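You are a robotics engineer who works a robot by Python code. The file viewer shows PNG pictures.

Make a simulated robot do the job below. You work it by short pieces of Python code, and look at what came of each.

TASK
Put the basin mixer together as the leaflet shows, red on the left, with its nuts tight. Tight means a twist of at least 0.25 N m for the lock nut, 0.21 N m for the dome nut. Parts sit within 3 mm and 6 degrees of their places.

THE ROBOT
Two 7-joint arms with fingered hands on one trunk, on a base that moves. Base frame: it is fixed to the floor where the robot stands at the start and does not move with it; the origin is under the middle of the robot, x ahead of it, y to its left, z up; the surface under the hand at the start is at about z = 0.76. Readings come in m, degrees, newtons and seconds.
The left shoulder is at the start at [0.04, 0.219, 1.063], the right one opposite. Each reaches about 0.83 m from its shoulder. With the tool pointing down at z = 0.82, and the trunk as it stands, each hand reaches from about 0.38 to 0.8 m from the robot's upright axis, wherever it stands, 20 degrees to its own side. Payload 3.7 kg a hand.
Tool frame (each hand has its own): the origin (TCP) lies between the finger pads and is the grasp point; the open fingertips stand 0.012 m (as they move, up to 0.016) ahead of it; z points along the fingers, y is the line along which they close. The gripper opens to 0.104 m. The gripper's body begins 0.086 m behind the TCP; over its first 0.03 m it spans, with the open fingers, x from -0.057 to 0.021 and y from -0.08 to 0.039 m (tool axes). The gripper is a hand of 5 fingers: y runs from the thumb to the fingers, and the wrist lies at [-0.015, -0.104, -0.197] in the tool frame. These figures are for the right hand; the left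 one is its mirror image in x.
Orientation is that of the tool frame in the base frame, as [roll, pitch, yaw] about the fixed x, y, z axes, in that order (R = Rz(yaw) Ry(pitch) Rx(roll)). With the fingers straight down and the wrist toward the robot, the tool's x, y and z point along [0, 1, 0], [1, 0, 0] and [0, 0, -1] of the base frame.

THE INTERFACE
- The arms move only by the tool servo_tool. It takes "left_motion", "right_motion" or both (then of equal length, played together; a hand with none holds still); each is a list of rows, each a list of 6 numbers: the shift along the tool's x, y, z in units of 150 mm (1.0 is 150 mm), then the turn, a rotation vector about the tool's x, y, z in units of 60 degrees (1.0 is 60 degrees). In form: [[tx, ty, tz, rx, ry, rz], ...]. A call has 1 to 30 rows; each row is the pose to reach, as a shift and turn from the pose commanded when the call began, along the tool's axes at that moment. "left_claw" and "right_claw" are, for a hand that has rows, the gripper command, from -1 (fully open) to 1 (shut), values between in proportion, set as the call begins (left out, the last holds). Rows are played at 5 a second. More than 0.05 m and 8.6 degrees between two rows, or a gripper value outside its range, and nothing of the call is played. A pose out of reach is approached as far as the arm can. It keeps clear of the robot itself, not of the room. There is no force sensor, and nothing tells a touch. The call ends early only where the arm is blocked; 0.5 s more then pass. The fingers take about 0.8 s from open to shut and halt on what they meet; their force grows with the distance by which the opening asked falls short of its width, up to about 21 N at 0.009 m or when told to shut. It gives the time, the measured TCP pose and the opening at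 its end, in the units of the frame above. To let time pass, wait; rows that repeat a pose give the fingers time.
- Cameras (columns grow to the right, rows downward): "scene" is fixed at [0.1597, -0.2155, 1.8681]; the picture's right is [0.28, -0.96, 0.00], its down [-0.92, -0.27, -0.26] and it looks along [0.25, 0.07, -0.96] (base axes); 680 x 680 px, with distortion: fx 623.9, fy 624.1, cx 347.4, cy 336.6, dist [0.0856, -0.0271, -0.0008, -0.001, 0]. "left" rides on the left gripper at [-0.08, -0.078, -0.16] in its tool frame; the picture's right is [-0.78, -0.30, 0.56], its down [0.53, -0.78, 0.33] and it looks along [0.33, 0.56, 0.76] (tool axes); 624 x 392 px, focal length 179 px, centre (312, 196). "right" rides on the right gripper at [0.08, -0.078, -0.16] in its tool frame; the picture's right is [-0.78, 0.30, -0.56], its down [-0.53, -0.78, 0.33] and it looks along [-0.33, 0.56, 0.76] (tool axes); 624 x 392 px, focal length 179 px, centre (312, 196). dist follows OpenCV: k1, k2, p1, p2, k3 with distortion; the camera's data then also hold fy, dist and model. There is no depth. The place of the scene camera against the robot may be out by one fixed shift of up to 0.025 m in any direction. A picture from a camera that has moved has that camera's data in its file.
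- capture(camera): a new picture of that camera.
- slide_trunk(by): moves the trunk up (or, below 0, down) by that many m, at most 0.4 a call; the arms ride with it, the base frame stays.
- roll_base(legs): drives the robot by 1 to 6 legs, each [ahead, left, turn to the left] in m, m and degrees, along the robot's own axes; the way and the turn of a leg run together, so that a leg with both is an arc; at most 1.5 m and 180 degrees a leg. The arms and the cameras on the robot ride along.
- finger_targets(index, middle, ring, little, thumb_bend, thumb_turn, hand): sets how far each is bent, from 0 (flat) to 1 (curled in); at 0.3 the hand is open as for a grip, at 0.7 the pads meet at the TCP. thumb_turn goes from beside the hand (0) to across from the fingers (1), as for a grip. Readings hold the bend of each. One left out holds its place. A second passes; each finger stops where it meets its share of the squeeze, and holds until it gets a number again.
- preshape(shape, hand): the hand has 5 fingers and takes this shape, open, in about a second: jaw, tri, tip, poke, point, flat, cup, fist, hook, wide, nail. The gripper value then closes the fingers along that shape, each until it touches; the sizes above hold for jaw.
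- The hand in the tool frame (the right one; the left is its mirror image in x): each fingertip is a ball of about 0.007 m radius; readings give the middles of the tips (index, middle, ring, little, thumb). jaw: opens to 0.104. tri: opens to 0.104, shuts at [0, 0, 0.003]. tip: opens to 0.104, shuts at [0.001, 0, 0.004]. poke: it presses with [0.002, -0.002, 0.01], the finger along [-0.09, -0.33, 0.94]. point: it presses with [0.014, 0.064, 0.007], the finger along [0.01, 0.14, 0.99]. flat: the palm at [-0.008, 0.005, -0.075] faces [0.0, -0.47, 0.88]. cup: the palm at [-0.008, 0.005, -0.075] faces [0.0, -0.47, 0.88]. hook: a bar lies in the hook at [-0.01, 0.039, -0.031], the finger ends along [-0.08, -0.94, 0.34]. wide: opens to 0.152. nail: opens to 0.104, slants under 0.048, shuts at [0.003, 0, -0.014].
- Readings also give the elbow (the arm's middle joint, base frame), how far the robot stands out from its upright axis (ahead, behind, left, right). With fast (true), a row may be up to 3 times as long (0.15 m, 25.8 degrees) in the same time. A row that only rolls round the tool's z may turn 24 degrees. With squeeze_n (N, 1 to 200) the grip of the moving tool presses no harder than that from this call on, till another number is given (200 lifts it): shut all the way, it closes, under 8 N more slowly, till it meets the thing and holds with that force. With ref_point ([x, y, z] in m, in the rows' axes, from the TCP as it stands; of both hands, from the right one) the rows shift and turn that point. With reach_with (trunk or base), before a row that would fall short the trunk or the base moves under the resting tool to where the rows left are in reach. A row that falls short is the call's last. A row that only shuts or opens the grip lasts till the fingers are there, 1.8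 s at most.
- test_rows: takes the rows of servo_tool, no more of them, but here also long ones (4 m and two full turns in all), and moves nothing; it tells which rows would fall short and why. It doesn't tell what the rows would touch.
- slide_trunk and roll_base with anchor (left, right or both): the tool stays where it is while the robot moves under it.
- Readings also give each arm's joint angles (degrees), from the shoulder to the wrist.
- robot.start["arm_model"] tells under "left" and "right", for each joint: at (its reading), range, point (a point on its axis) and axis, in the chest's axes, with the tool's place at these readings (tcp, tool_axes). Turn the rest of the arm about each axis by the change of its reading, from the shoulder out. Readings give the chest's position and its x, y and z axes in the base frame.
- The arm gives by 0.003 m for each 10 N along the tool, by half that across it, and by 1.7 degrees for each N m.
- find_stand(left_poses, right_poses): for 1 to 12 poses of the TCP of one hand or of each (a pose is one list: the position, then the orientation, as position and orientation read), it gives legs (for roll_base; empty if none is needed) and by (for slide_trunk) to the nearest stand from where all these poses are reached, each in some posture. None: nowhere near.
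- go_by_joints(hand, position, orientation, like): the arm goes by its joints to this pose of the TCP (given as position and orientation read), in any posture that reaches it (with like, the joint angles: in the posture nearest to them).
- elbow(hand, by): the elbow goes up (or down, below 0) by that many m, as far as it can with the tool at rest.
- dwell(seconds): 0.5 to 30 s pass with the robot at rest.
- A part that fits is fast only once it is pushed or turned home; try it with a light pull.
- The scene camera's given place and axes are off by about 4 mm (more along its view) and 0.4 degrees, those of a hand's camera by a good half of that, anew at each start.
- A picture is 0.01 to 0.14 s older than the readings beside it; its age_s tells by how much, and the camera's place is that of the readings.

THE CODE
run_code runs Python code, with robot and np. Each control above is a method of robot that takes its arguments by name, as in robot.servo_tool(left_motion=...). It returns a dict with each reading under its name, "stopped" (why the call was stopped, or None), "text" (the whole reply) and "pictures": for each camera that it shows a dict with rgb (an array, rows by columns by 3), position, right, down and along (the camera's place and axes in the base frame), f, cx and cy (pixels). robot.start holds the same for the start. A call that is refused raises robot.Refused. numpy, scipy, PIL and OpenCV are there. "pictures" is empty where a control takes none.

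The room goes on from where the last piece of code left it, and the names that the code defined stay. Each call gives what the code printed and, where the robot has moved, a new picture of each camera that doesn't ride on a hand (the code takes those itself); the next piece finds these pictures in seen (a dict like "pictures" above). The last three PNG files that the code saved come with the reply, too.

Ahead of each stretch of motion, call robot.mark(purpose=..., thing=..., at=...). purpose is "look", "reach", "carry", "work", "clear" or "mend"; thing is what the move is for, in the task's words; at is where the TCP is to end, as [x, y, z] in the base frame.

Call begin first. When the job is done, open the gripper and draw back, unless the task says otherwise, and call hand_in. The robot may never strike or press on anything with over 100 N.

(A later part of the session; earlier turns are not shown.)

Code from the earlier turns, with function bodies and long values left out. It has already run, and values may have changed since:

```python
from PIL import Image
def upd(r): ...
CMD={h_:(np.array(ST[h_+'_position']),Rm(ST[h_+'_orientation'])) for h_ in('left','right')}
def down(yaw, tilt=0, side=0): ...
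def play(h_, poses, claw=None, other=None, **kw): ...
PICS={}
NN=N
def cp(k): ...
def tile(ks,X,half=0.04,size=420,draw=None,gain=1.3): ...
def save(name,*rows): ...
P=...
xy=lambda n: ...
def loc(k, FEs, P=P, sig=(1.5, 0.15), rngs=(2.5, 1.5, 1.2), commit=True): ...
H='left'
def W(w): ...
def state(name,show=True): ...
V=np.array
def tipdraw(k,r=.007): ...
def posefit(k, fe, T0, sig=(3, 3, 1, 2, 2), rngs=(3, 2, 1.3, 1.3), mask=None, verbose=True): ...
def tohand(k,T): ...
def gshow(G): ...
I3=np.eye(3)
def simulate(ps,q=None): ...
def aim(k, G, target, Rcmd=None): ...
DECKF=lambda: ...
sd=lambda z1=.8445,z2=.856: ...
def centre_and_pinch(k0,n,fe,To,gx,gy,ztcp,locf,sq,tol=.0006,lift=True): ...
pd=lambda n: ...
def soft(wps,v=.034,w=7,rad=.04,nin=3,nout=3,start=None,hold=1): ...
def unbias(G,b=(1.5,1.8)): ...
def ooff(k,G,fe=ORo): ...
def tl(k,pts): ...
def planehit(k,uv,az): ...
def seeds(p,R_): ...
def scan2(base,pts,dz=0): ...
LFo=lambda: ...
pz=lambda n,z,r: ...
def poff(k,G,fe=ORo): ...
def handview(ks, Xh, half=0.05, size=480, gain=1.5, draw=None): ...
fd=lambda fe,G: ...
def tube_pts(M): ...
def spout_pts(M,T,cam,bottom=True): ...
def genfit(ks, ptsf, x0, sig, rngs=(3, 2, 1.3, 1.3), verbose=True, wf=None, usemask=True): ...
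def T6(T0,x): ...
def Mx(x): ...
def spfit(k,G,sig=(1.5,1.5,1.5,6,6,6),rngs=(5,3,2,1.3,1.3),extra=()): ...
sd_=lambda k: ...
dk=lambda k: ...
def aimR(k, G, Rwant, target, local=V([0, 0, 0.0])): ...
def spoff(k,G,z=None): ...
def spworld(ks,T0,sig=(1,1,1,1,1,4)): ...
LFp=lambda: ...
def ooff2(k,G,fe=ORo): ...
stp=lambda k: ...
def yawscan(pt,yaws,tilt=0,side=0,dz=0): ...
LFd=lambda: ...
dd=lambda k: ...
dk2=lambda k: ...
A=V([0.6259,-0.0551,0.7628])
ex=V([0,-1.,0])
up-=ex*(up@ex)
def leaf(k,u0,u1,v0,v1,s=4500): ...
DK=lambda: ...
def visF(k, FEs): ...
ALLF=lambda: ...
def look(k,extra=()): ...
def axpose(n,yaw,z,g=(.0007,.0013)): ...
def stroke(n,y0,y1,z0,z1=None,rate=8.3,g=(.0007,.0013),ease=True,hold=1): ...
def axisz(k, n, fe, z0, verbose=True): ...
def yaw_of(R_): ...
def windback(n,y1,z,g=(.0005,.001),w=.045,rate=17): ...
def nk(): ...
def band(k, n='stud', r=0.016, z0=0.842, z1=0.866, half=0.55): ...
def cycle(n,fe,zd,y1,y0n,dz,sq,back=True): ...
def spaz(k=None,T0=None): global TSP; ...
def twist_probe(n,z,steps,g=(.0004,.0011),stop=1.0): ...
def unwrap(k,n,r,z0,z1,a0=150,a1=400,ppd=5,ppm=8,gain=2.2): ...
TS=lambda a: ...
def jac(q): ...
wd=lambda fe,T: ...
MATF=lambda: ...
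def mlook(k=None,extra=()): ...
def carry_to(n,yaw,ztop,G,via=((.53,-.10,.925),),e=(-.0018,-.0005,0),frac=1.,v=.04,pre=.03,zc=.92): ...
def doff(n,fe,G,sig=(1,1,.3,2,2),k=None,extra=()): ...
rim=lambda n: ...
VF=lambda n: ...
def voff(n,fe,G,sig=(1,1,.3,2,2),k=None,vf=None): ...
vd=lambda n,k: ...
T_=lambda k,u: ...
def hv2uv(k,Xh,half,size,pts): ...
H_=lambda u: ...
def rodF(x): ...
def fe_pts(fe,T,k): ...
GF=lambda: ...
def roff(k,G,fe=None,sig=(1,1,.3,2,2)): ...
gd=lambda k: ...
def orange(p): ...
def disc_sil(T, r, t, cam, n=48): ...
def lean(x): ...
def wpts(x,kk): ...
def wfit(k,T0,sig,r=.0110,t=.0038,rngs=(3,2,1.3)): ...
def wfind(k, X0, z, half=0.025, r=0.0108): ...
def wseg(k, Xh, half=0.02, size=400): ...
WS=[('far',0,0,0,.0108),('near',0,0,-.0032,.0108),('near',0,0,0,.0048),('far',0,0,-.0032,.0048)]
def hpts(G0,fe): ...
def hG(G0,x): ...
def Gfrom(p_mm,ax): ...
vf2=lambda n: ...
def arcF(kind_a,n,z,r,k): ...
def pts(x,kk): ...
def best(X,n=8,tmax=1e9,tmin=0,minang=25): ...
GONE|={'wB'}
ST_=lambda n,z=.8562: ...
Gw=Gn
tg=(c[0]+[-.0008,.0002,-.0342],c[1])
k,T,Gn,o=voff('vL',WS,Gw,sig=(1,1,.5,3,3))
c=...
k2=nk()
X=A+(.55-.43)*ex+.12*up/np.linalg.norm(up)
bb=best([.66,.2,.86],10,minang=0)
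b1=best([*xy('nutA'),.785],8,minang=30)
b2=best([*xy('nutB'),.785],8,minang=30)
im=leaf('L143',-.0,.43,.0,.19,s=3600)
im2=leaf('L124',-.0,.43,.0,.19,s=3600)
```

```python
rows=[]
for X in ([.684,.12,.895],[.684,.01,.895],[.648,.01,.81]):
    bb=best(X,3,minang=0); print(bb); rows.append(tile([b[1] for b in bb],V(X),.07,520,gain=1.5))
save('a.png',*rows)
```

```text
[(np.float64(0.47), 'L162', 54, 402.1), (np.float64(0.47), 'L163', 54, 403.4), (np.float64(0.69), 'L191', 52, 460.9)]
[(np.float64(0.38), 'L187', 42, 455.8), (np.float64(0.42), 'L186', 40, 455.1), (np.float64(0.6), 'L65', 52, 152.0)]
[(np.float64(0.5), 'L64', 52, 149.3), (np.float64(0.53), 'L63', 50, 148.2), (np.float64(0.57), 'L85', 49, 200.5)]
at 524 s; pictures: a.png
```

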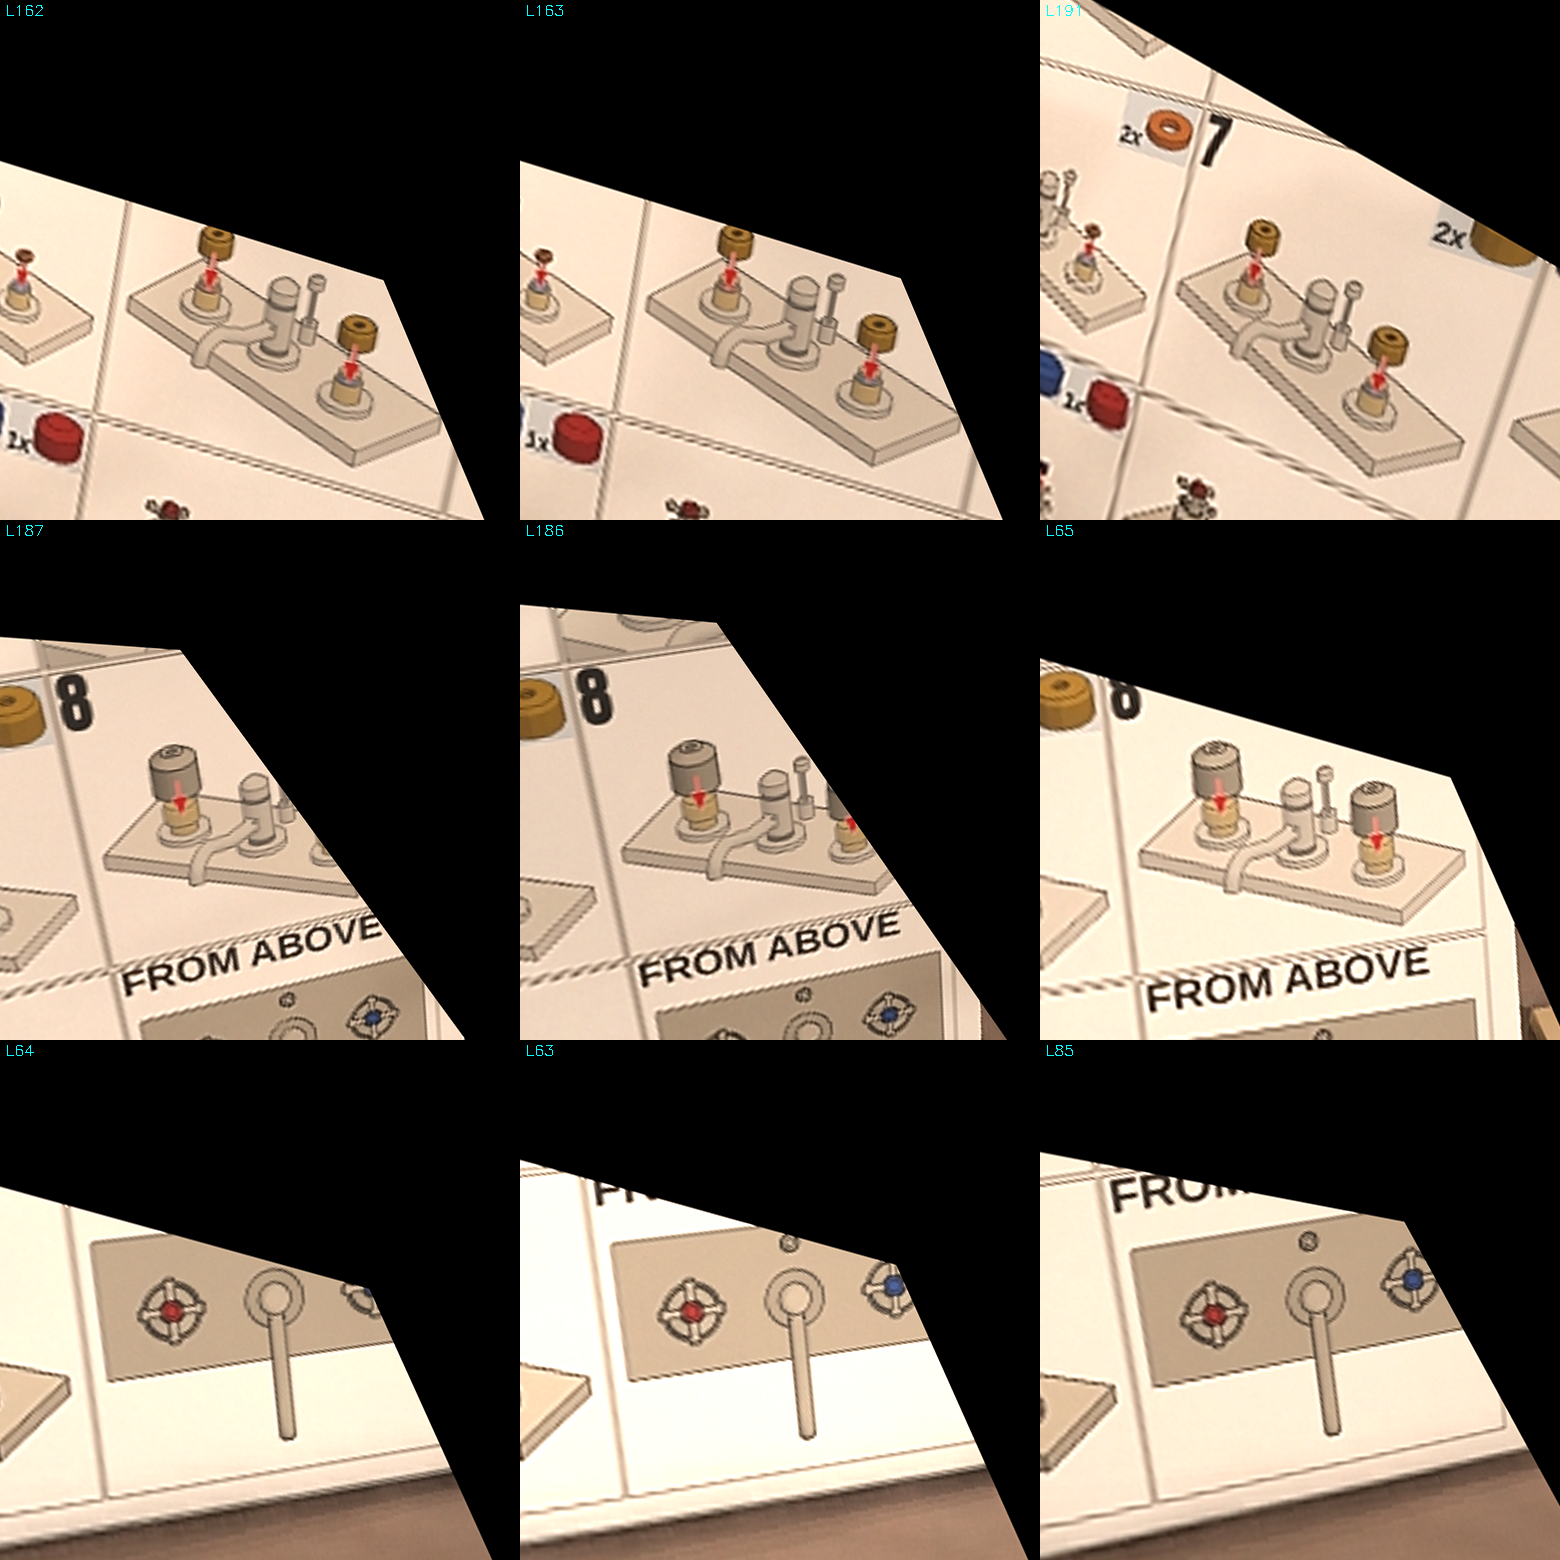

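```python
def poly(T,z,R,ph,cam,sel,n=12,m=3):
    # edge points of a 12-gon (circumradius R, a corner at angle ph in the part frame); sel: 'all','near','far'
    cl=T[1].T@(cam-T[0]); a0=np.arctan2(cl[1],cl[0]); Q=[];t=[]
    return cl,a0
def nutpts(T,cam,ph,g,idx=None):
    Rt,Rb,hc,h,rh=g; cl=T[1].T@(cam-T[0]); a0=np.arctan2(cl[1],cl[0]); Q=[];t=[]
    k0=int(np.round((a0-ph)/(np.pi/6)-.5)) if idx is None else idx
    cor=lambda R,z,i:V([R*np.cos(ph+i*np.pi/6),R*np.sin(ph+i*np.pi/6),z])
    def edge(R,z,i):
        a,b=cor(R,z,i),cor(R,z,i+1)
        for f in (.2,.5,.8): Q.append(a+(b-a)*f); t.append((b-a)/np.linalg.norm(b-a))
    for i in range(k0+4,k0+9): edge(Rt,0,i)
    for i in range(k0-2,k0+3): edge(Rb,-h,i)
    for i in range(k0-1,k0+2): edge(Rt,0,i)
    for a in np.arange(12)/12*2*np.pi: Q.append(V([rh*np.cos(a),rh*np.sin(a),0])); t.append(V([-np.sin(a),np.cos(a),0]))
    da=np.arccos(min(Rb/np.hypot(*cl[:2]),1))
    for s in (-1,1):
        for z in np.linspace(-hc-.002,-h+.002,5): Q.append(V([Rb*.985*np.cos(a0+s*da),Rb*.985*np.sin(a0+s*da),z])); t.append(V([0,0,1.]))
    return np.array(Q)@T[1].T+T[0],np.array(t)@T[1].T
def nutfit(n,ks):
    out=[]
    for ph0 in (0,10,20):
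        def pts(x,kk):
            T=(V([P[n+'x']+x[0]/1000,P[n+'y']+x[1]/1000,.7904+x[2]/1000]),I3); cam=cp(kk)['position']; a0=np.arctan2(cam[1]-P[n+'y'],cam[0]-P[n+'x'])
            return nutpts(T,cam,np.radians(x[3]),V([x[4],x[5],3,x[6],x[7]])/1000,int(np.round((a0-np.radians(ph0))/(np.pi/6)-.5)))
        x=genfit(ks,pts,V([0,0,0,ph0,17,19,21.5,4.6]),[1,1,1,10,1,1,1,.5],(2,1.5,1.2,1.2))
    return x,pts
ks=['L21','L26','L136','L134']; x,pts=nutfit('nutA',ks)
r1=np.hstack([tile([kk],V([*xy('nutA'),.782]),.03,400,gain=1.6,draw=[(pts(x,kk)[0],(0,255,0))]) for kk in ks])
ks=['L209','L216','L215','L218']; x2,pts=nutfit('nutB',ks)
r2=np.hstack([tile([kk],V([*xy('nutB'),.782]),.03,400,gain=1.6,draw=[(pts(x2,kk)[0],(0,255,0))]) for kk in ks])
save('a.png',r1,r2)
```

```text
x [ 0.02  0.02 -0.03 -7.02 17.03 19.54 21.93  4.66] 
 sd [0.1  0.1  0.15 1.11 0.05 0.08 0.19 0.05] med 0.13 n 215
 x [ 0.02  0.03 -0.04 22.96 17.09 19.53 21.97  4.66] 
 sd [0.1  0.11 0.15 1.17 0.06 0.08 0.2  0.06] med 0.14 n 218
 x [ 0.01  0.04 -0.02 23.16 17.06 19.54 21.92  4.66] 
 sd [0.1  0.11 0.15 1.18 0.06 0.08 0.19 0.06] med 0.13 n 218
 x [ 0.52  0.19  0.6  12.07 16.88 19.52 21.55  4.74] 
 sd [0.21 0.06 0.24 1.14 0.07 0.06 0.23 0.07] med 0.2 n 213
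 x [ 0.45  0.17  0.5  12.96 16.78 19.57 21.23  4.74] 
 sd [0.21 0.06 0.24 1.16 0.07 0.06 0.22 0.07] med 0.21 n 213
 x [ 0.37  0.32  0.4  12.51 16.76 19.45 21.43  4.77] 
 sd [0.22 0.06 0.26 1.2  0.07 0.07 0.22 0.07] med 0.21 n 214
at 524 s; pictures: a.png
```

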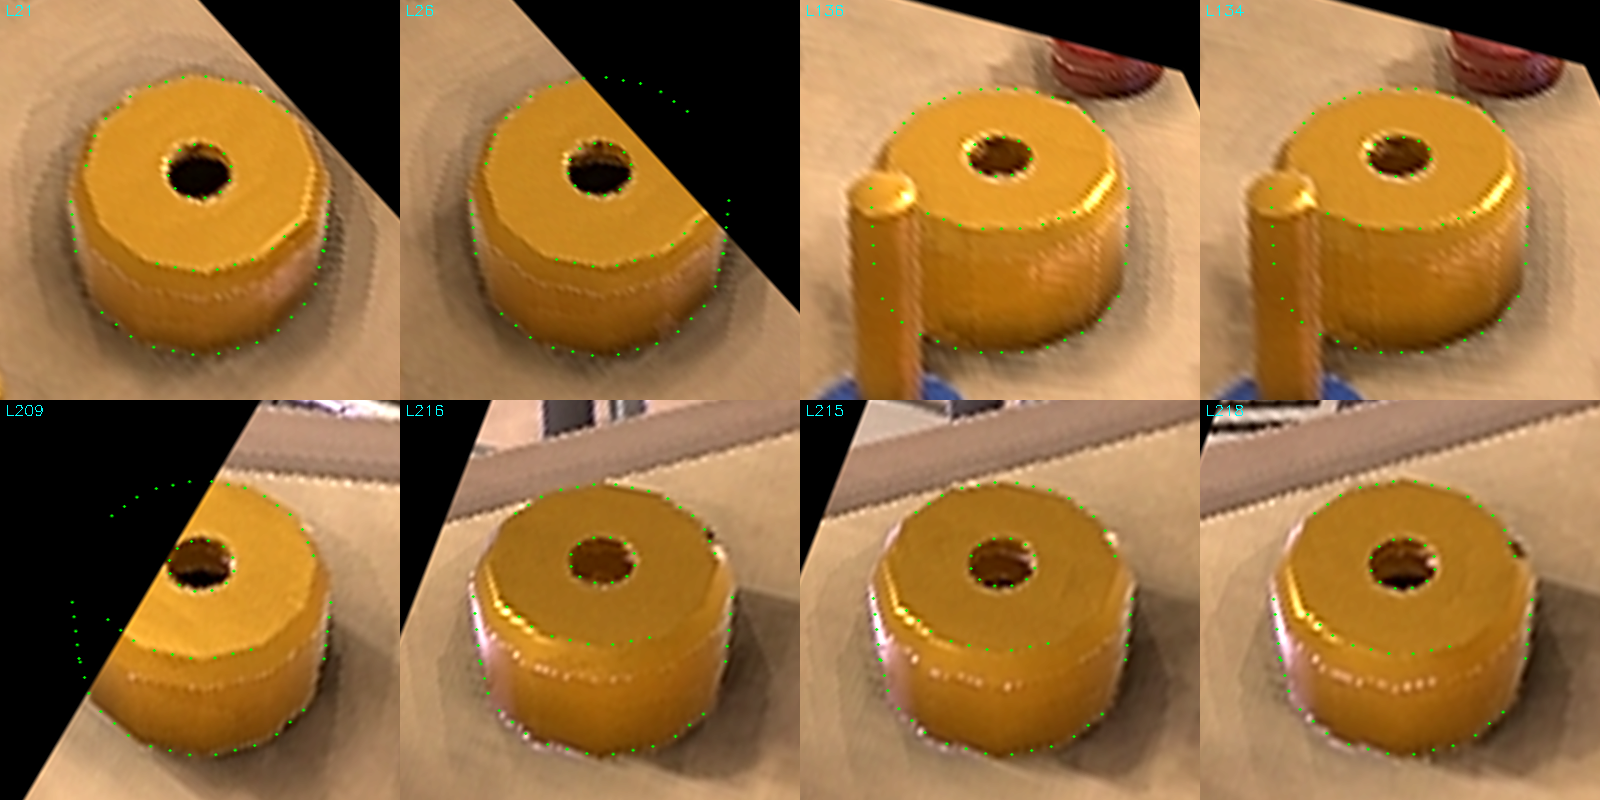

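```python
NT=[('far',0,0,0,.0168),('near',0,0,-.022,.0192),('all',0,0,0,.00467),('cyl',0,0,-.019,.0192,-.005)]
NG=V([17,19.5,3,21.9,4.67])/1000
Rb=down(68); e=V([-.0025,0,0]); c=CMD[H]
tg=(V([*xy('nutA'),.822])-e-Rb@V([.0007,.001,0]),Rb)
ps=soft([(c[0]+[0,0,.082],c[1]),(V([.53,.05,.885]),Rb),(tg[0]+[-.003,.015,.03],Rb),tg],v=.045,w=7,rad=.03,nin=1,nout=2,hold=0)
simulate(ps); print(np.array([p for p,_ in ps]).round(3))
robot.mark(purpose='reach',thing='lock nut',at=[*xy('nutA').round(4),.7845])
play(H,ps)
upd(robot.preshape(shape='tri',hand='left'))
k=mlook(); T=posefit(k,NT,(V([*xy('nutA'),.7904]),I3),sig=(2,2,.1,.2,.2)); print(T[0],tohand(k,T)[0]*1000)
save('a.png',handview([k],[0,0,.02],.07,600,draw=lambda kk: tipdraw(kk)+wd(NT,T)(kk)))
```

```text
sim: rows 13 margin 15.2 elbow ymax 0.242 end q [  85.   26. -107.   78. -116.   97.  -42.] [ 0.3892 -0.018   1.1185]
[[ 0.484  0.246  0.836]
 [ 0.484  0.244  0.88 ]
 [ 0.493  0.205  0.893]
 [ 0.504  0.162  0.891]
 [ 0.514  0.118  0.889]
 [ 0.524  0.074  0.886]
 [ 0.533  0.031  0.882]
 [ 0.541 -0.013  0.875]
 [ 0.548 -0.057  0.868]
 [ 0.556 -0.101  0.861]
 [ 0.563 -0.144  0.854]
 [ 0.567 -0.167  0.834]
 [ 0.568 -0.173  0.822]]
Traceback (most recent call last):
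  File "code224", line 8, in <module>
    robot.mark(purpose='reach',thing='lock nut',at=[*xy('nutA').round(4),.7845])
                                                     ^^^^^^^^^^^^^^^^
AttributeError: 'tuple' object has no attribute 'round'. Did you mean: 'count'?
at 524 s; pictures: none, as the robot has not moved
```

```python
def mk(purpose,thing,at): robot.mark(purpose=purpose,thing=thing,at=[round(float(a),4) for a in at])
mk('reach','lock nut',[*xy('nutA'),.7845])
play(H,ps)
upd(robot.preshape(shape='tri',hand='left'))
k=mlook(); T=posefit(k,NT,(V([*xy('nutA'),.7904]),I3),sig=(2,2,.1,.2,.2)); print(T[0],tohand(k,T)[0]*1000)
save('a.png',handview([k],[0,0,.02],.07,600,draw=lambda kk: tipdraw(kk)+wd(NT,T)(kk)))
```

```text
left t 527.4 at [ 0.5642 -0.1712  0.8238] err mm [-4.1  1.3  1.8] rot [ 0.2 -0.3  0.2] w 0.0408 elb [0.3898, -0.017, 1.1273] q [86.0, 26.3, -109.1, 79.5, -114.9, 96.7, -40.5]
L224 pose corr [-0.95 -2.3   0.19 -0.    0.01  0.01] rms 1.41
  tcp [ 0.5658 -0.1737  0.8223] err [-2.6 -1.2  0.3] n 1 w 0.0948 tips [[-8.0, 53.5, 4.0], [9.1, 53.0, 3.9], [-0.8, -57.9, 1.8]]
 fit L224 d [ 0.08  0.05 -0.01  0.02 -0.02] sd [0.13 0.15 0.1  0.2  0.2 ] med 0.26 n 72
[ 0.5656 -0.1713  0.7904] [ 1.0888  2.1464 31.8813]
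at 528 s; pictures: scene, a.png
```

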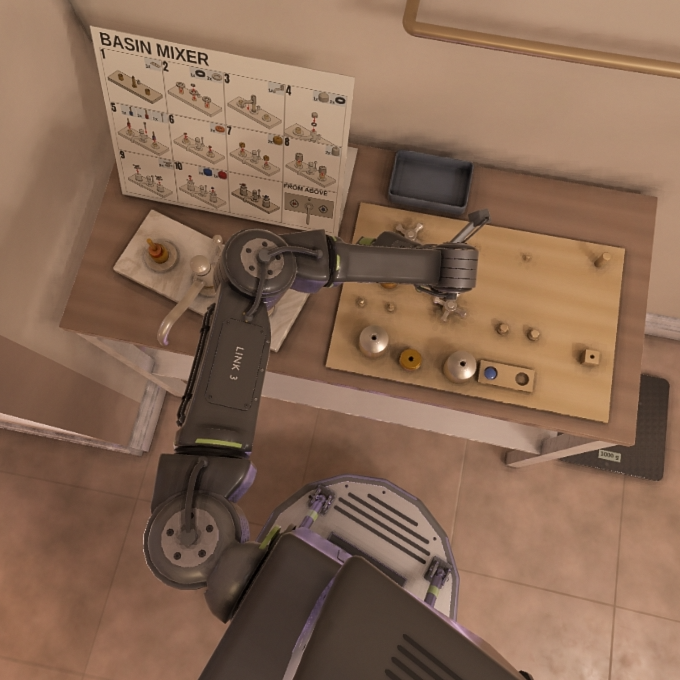

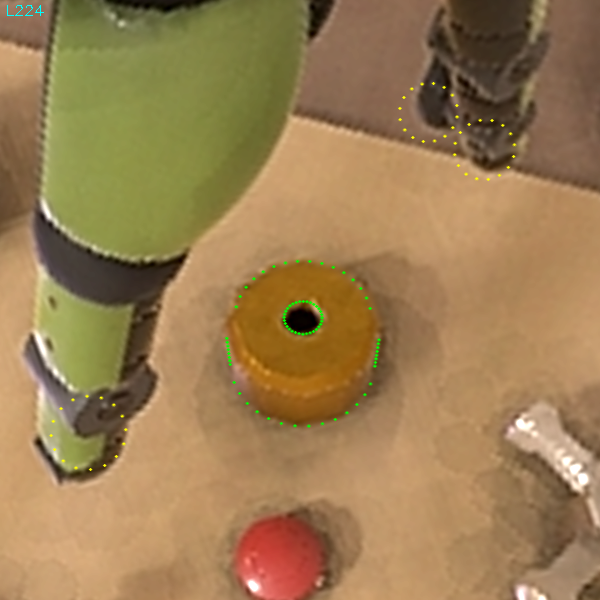

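```python
FL=np.diag([1,-1,-1.])
Gt=(V([.0003,.0007,-.0065]),FL); tg=aim(k,Gt,T[0]); print(tg[0]-CMD[H][0])
play(H,soft([tg],v=.012,nin=1,nout=2,hold=0),claw=W(.056),squeeze_n=200)
k=mlook(); T=posefit(k,NT,(V([*xy('nutA'),.7904]),I3),sig=(2,2,.1,.2,.2)); g=tohand(k,T)[0]*1000; print(T[0],g)
if abs(g[0])<2 and abs(g[1])<3 and abs(g[2]+6.5)<2:
    play(H,[CMD[H]],claw=1,squeeze_n=12)
    GONE|={'nutA'}
k2=mlook(); NN[k2]=NN[k].copy(); T=posefit(k2,NT,T,sig=(2,2,.1,.5,.5)); Gn=tohand(k2,T); gshow(Gn)
save('a.png',handview([k,k2],[0,0,.0],.05,600,draw=lambda kk: tipdraw(kk)+wd(NT,T)(kk)))
```

```text
[-0.0001  0.0017 -0.0384]
left t 529.9 at [ 0.5654 -0.171   0.7866] err mm [-2.9 -0.1  3. ] rot [ 0.1 -0.2  0.1] w 0.0556 elb [0.3884, -0.0244, 1.1078] q [82.2, 24.7, -110.4, 75.9, -116.9, 93.1, -39.9]
L225 pose corr [0. 0. 0. 0. 0. 0.] rms 0.0
  tcp [ 0.5674 -0.1719  0.7851] err [-0.9 -1.1  1.5] n 0 w 0.0556 tips [[-9.8, 34.8, 3.7], [8.8, 35.4, 4.4], [0.4, -35.4, 2.7]]
 fit L225 d [ 1.51  0.87 -0.   -0.02  0.02] sd [0.1  0.13 0.1  0.19 0.19] med 0.2 n 77
[ 0.5671 -0.1705  0.7904] [ 0.8068  1.2508 -5.3189]
left t 531.6 at [ 0.5655 -0.171   0.7867] err mm [-2.8 -0.1  3.1] rot [ 0.1 -0.1  0.3] w 0.0316 elb [0.3884, -0.0244, 1.1078] q [82.2, 24.7, -110.4, 75.9, -116.9, 93.1, -39.9]
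L226 pose corr [0. 0. 0. 0. 0. 0.] rms 0.0
  tcp [ 0.5674 -0.1721  0.7853] err [-0.9 -1.2  1.6] n 0 w 0.0316 tips [[-9.1, 21.2, 4.6], [9.1, 22.2, 3.9], [-0.3, -24.9, 3.6]]
 fit L226 d [-0.8  -1.44 -0.01 -0.05 -0.08] sd [0.11 0.14 0.1  0.45 0.42] med 0.18 n 72
  in hand mm [ 1.07 -0.26 -5.14] axis [-0.05  0.22]
at 532 s; pictures: scene, a.png
```

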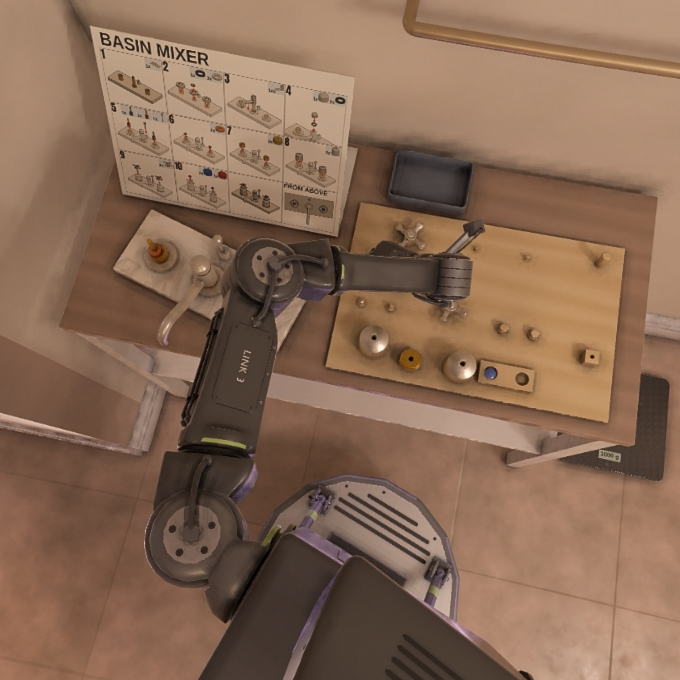

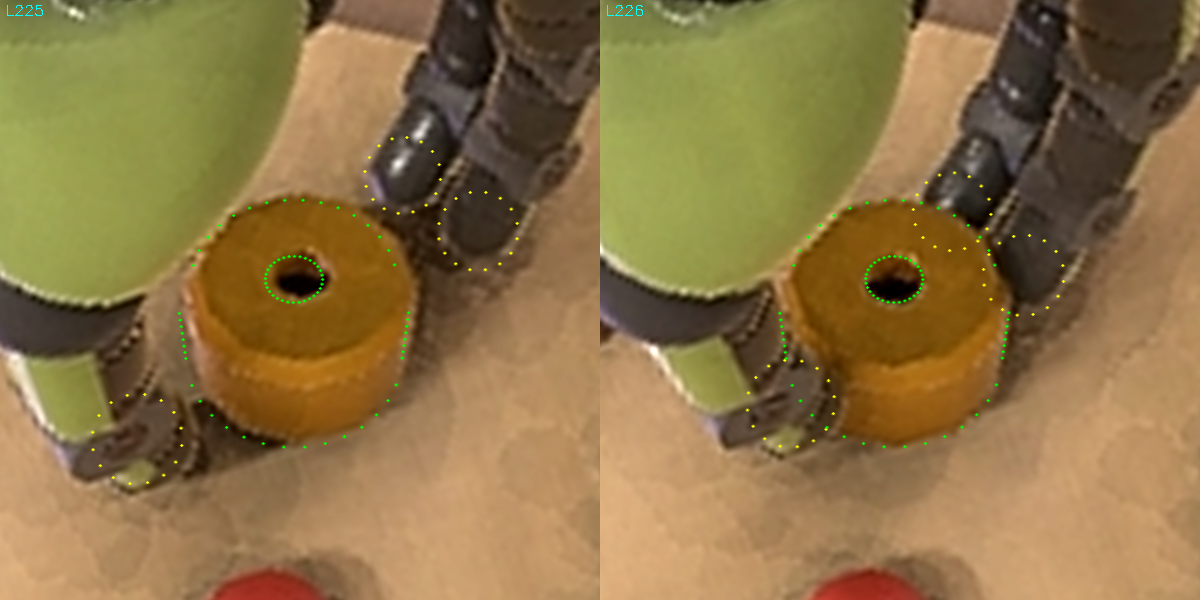

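```python
GN=Gn; Rc=down(135); e=V([-.002,-.0005,0]); c=CMD[H]
tg=(V([*xy('vL'),.866])-Rc@GN[0]-e,Rc)
ps=soft([(c[0]+[-.002,.005,.075],down(70)),(V([.52,.06,.915]),down(103)),(tg[0]+[.001,-.012,.05],down(134)),tg],v=.042,w=7.5,rad=.035,nin=2,nout=3)
simulate(ps); print(np.array([p for p,_ in ps]).round(3))
yawscan([*xy('vL'),.82],range(0,165,10)); yawscan([*xy('vR'),.82],range(-30,165,10))
```

```text
sim: rows 17 margin 4.3 elbow ymax 0.189 end q [  90.   69. -110.   66. -103.  102.  -35.] [0.2717 0.1848 1.1463]
[[ 0.568 -0.17   0.796]
 [ 0.567 -0.168  0.821]
 [ 0.563 -0.152  0.858]
 [ 0.556 -0.118  0.871]
 [ 0.549 -0.082  0.88 ]
 [ 0.541 -0.042  0.89 ]
 [ 0.534 -0.006  0.898]
 [ 0.526  0.03   0.907]
 [ 0.518  0.07   0.914]
 [ 0.511  0.107  0.914]
 [ 0.505  0.144  0.913]
 [ 0.497  0.185  0.912]
 [ 0.491  0.221  0.909]
 [ 0.488  0.238  0.889]
 [ 0.487  0.243  0.869]
 [ 0.487  0.245  0.861]
 [ 0.487  0.245  0.861]]
0:. 10:22(j7) 20:31(j3) 30:31(j3) 40:28(j5) 50:28(j5) 60:29(j5) 70:31(j5) 80:32(j3) 90:33(j6) 100:28(j6) 110:25(j6) 120:22(j6) 130:19(j6) 140:16(j6) 150:14(j6) 160:11(j6) 
-30:3(j7) -20:25(j4) -10:22(j4) 0:17(j5) 10:14(j5) 20:13(j5) 30:15(j5) 40:18(j5) 50:20(j4) 60:22(j4) 70:19(j6) 80:16(j6) 90:14(j6) 100:12(j6) 110:12(j6) 120:11(j6) 130:12(j6) 140:12(j6) 150:13(j6) 160:14(j6)
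at 532 s; pictures: none, as the robot has not moved
```

```python
ps=soft([(c[0]+[-.002,.005,.065],down(69)),(V([.535,.07,.893]),down(92)),(V([.503,.19,.898]),down(122)),(tg[0]+[.001,-.006,.033],down(134)),tg],v=.042,w=7.8,rad=.03,nin=2,nout=3)
simulate(ps); print(np.array([[*p,yaw_of(R_)] for p,R_ in ps]).round(3))
```

```text
sim: rows 17 margin 7.8 elbow ymax 0.188 end q [  90.   69. -110.   66. -103.  102.  -35.] [0.2718 0.1847 1.1469]
[[  0.568  -0.17    0.796  68.192]
 [  0.567  -0.167   0.825  68.646]
 [  0.563  -0.14    0.853  71.512]
 [  0.557  -0.099   0.861  75.496]
 [  0.553  -0.063   0.868  79.075]
 [  0.547  -0.022   0.876  83.052]
 [  0.542   0.019   0.883  87.029]
 [  0.536   0.06    0.891  91.01 ]
 [  0.529   0.093   0.894  97.845]
 [  0.52    0.124   0.895 105.617]
 [  0.512   0.156   0.897 113.389]
 [  0.505   0.183   0.897 120.383]
 [  0.495   0.215   0.896 128.155]
 [  0.489   0.237   0.889 134.075]
 [  0.488   0.243   0.869 134.751]
 [  0.487   0.245   0.861 135.   ]
 [  0.487   0.245   0.861 135.   ]]
at 532 s; pictures: none, as the robot has not moved
```

```python
mk('carry','lock nut',tg[0]); play(H,ps)
GONE-= {'guide'}
k,T,Gn,o=voff('vL',NT,GN,sig=(1.,1.,.2,2,2))
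save('a.png',handview([k],[0,0,.025],.06,800,draw=lambda kk: fd(NT,Gn)(kk)+vd('vL',kk)+ST_('vL')))
```

```text
left t 535.9 at [0.4831 0.2454 0.8629] err mm [-4.2  0.6  2. ] rot [ 0.2  0.2 -0.2] w 0.0319 elb [0.2689, 0.19, 1.1483] q [88.4, 70.7, -107.5, 67.5, -104.0, 103.2, -34.2]
L227 pose corr [-0.7  -0.9   0.41 -0.    0.    0.  ] rms 1.25
 fit L227 d [-0.47 -0.24 -0.02  0.39  0.53] sd [0.19 0.12 0.19 0.75 0.85] med 0.19 n 77
  in hand mm [ 1.57 -0.09 -5.12] axis [-0.15 -0.43]
  L227 off [ -1.6   0.1 866.3] tilt [ 0.5 -0.3] err [-3.1 -0.1  0.3] 0.0319
at 536 s; pictures: scene, a.png
```

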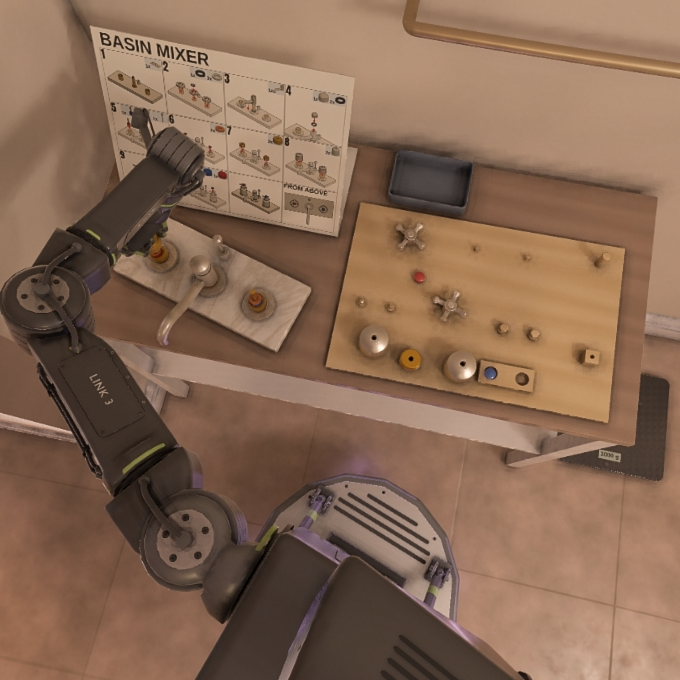

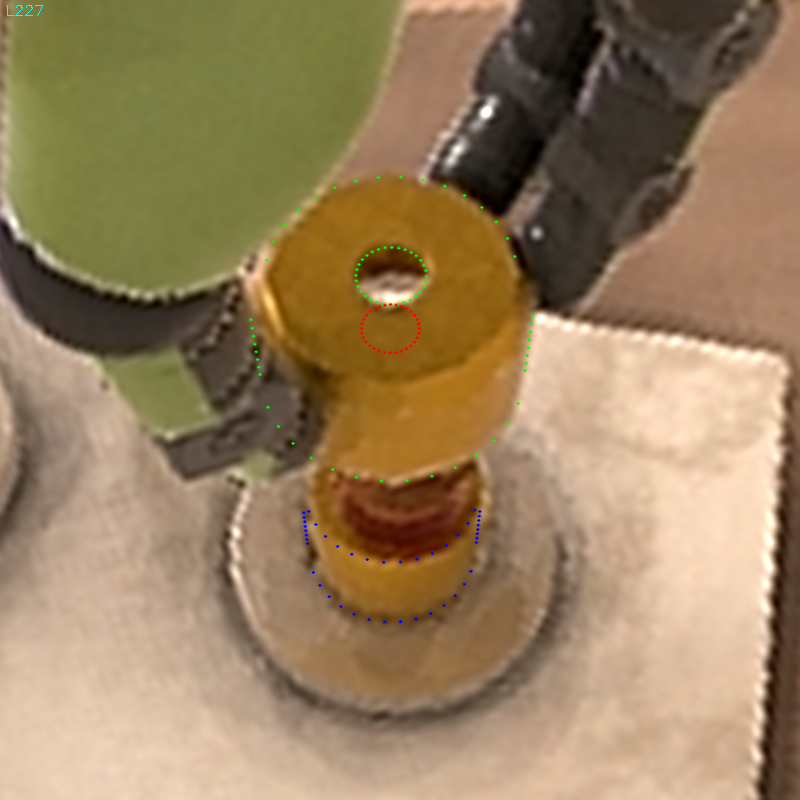

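```python
GN=Gn; tg=aim(k,GN,V([*xy('vL'),.861])+[-.0003,0,0]); print(tg[0]-CMD[H][0])
play(H,soft([tg],v=.004,nin=0,nout=1))
k,T,Gn,o=voff('vL',NT,GN,sig=(.5,.5,.2,1,1))
save('a.png',np.hstack([handview([k],[0,0,.02],.05,700,draw=lambda kk: fd(NT,Gn)(kk)+vd('vL',kk)+ST_('vL')),handview([k],[0.001,0,-.005],.014,700,gain=2)]))
```

```text
[ 0.0013 -0.0001 -0.0053]
left t 536.6 at [0.4853 0.2456 0.8566] err mm [-3.3  0.9  1.1] rot [ 0.1  0.3 -0.2] w 0.0319 elb [0.27, 0.1847, 1.1451] q [87.4, 69.9, -107.5, 66.4, -103.7, 102.2, -34.4]
L228 pose corr [ 0.65 -1.22 -0.53 -0.    0.    0.  ] rms 0.98
 fit L228 d [-0.18  0.01 -0.02  0.03 -0.77] sd [0.18 0.11 0.19 0.63 0.68] med 0.18 n 75
  in hand mm [ 1.69  0.04 -5.09] axis [0.42 0.08]
  L228 off [  0.6  -0.6 859.9] tilt [-0.2 -0.3] err [-2.1 -0.8 -0.7] 0.0319
at 537 s; pictures: scene, a.png
```

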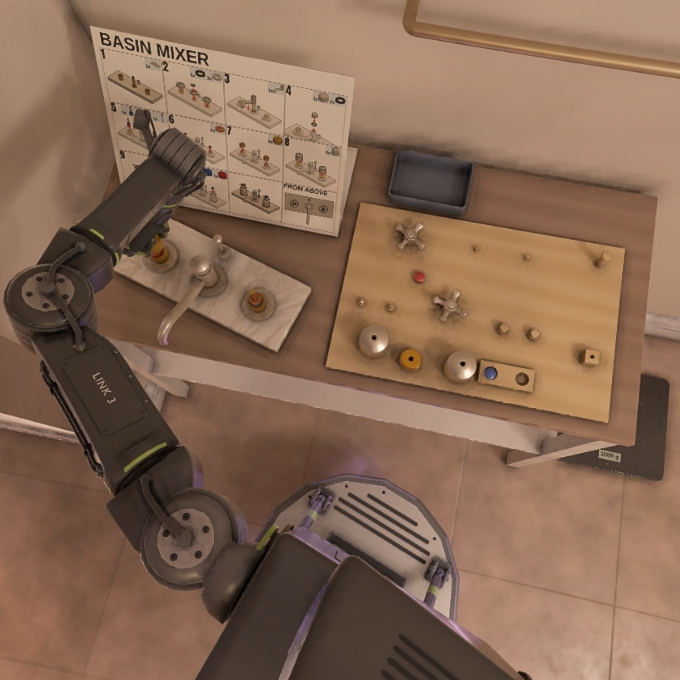

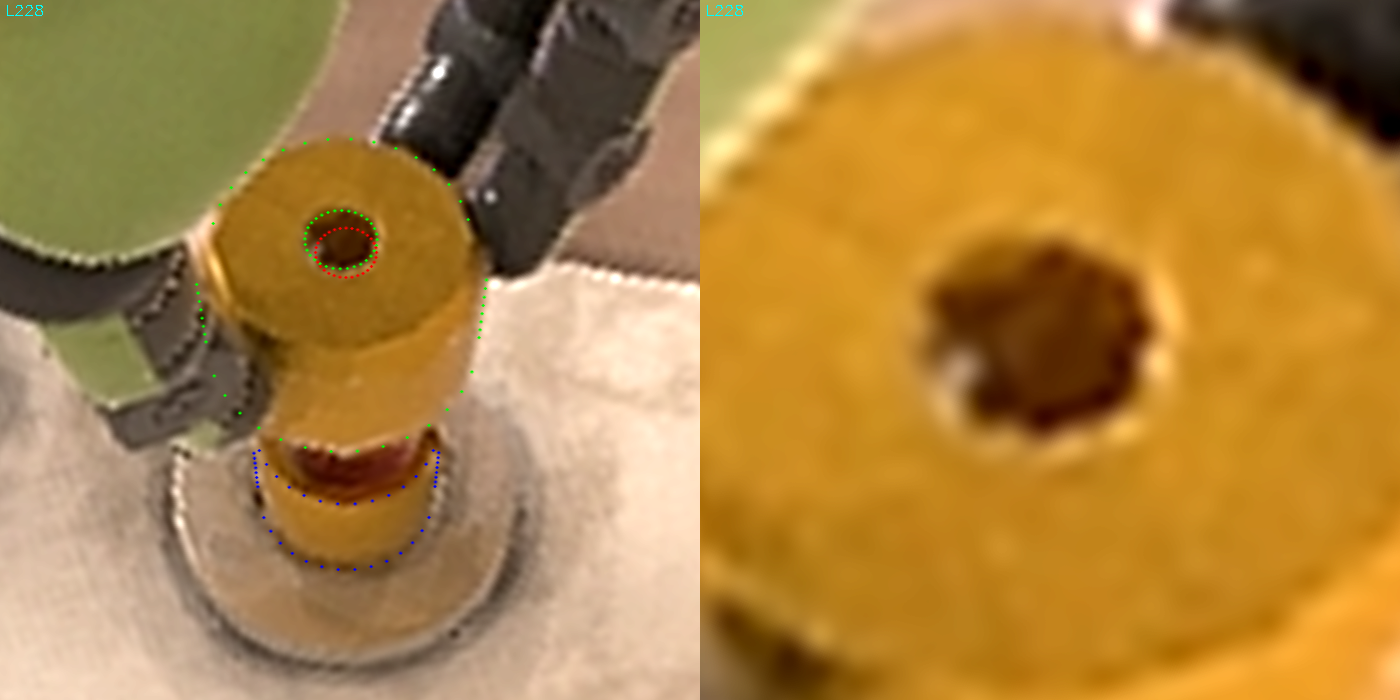

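```python
c=CMD[H]; play(H,[(c[0]+V(d),c[1]) for d in ([-.0003,.0006,-.0005],[-.0003,.0006,-.003],[-.0003,.0006,-.006])])
k,T,Gn,o=voff('vL',NT,GN,sig=(.5,.5,.5,2,2))
save('a.png',np.hstack([handview([k],[0,0,.015],.05,700,draw=lambda kk: fd(NT,Gn)(kk)+vd('vL',kk)+ST_('vL')),handview([k],[0.001,0,-.005],.02,700,gain=2)]))
```

```text
left t 537.6 at [0.4851 0.2448 0.8496] err mm [-3.2 -0.5  0.1] rot [ 0.2  0.2 -0.2] w 0.0315 elb [0.2692, 0.1855, 1.143] q [86.6, 69.6, -107.6, 66.1, -103.5, 101.4, -34.1]
L229 pose corr [ 0.46 -0.61 -0.39 -0.   -0.    0.  ] rms 1.05
 fit L229 d [ 0.02  0.22 -0.35  0.49 -1.43] sd [0.28 0.13 0.37 0.73 0.88] med 0.22 n 74
  in hand mm [ 1.4   0.05 -4.77] axis [1.21 0.22]
  L229 off [  0.1   0.2 853.8] tilt [-0.8 -0.8] err [-2.4 -0.8 -0.5] 0.0315
at 538 s; pictures: scene, a.png
```

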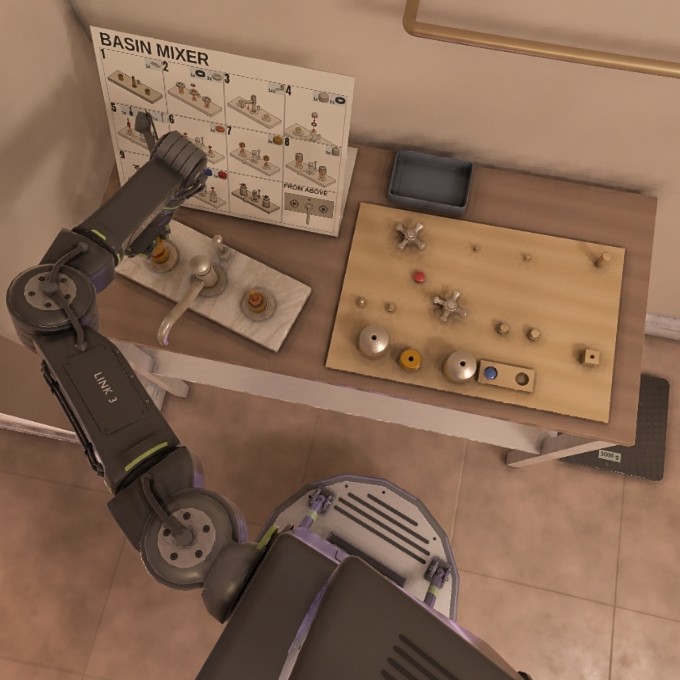

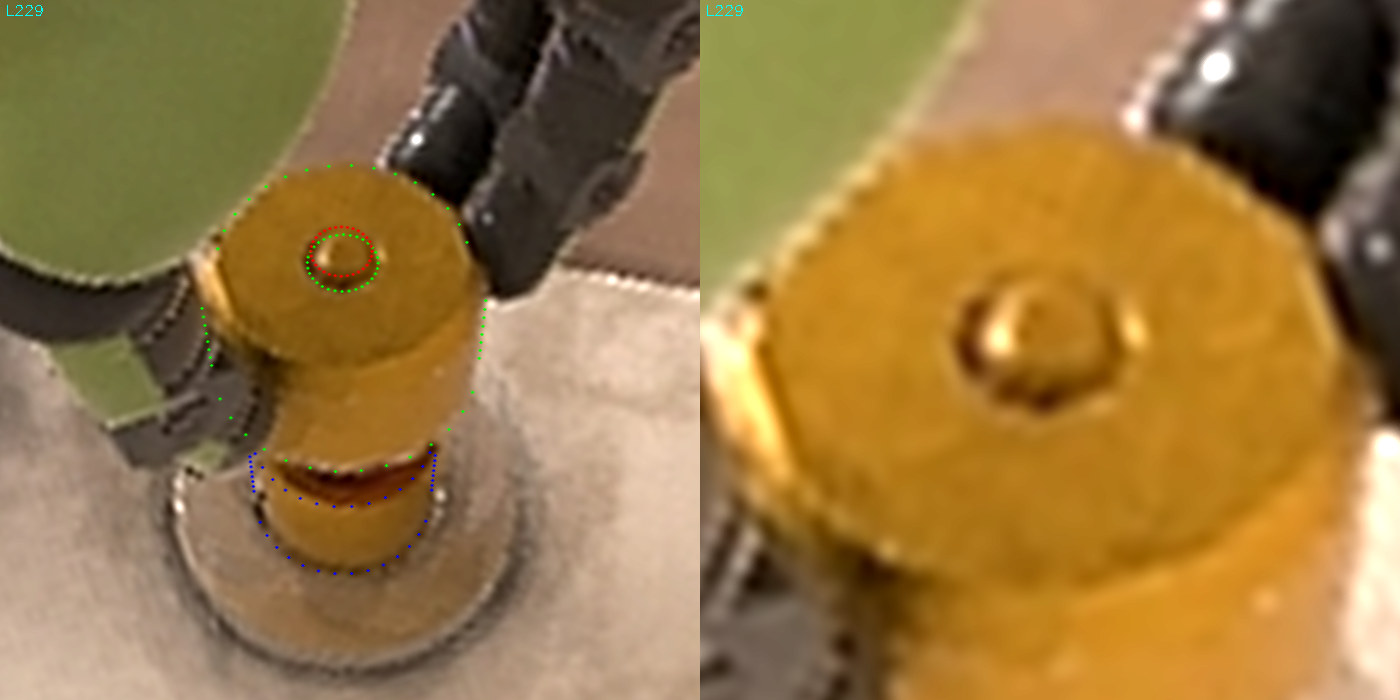

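```python
c=CMD[H]; tg=(c[0]+[0,0,-.019],c[1]); mk('carry','lock nut',tg[0])
play(H,soft([tg],v=.007,nin=1,nout=2,hold=0))
k=nk(); state(k,False)
def flfit(n,ks):
    def pts(x,kk):
        fe=[('all',0,0,0,.0275+x[3]/1000)]; return fe_pts(fe,(V([P[n+'x']+x[0]/1000,P[n+'y']+x[1]/1000,.7875+x[2]/1000]),I3),kk)
    return pts
ks=['L219','L221','L223','L227','L229']
save('a.png',tile(ks[:1]+ks[2:3]+ks[4:]+[k],V([*xy('vL'),.79]),.042,400,gain=1.5),tile(ks[:1]+ks[2:3]+ks[4:]+[k],V([*xy('vL'),.79]),.042,400,gain=1.5,draw=[(pz('vL',.7805,.029),(0,255,0)),(pz('vL',.7873,.029),(255,0,0))]))
Image.fromarray(PICS[k]['rgb']).resize((1248,784)).save('b.png')
```

```text
left t 539.0 at [0.4854 0.2459 0.8307] err mm [-2.9  0.6  0.2] rot [ 0.2  0.2 -0.2] w 0.0316 elb [0.2775, 0.1802, 1.1371] q [83.8, 68.3, -107.9, 64.1, -102.8, 98.6, -33.9]
at 539 s; pictures: scene, a.png, b.png
```

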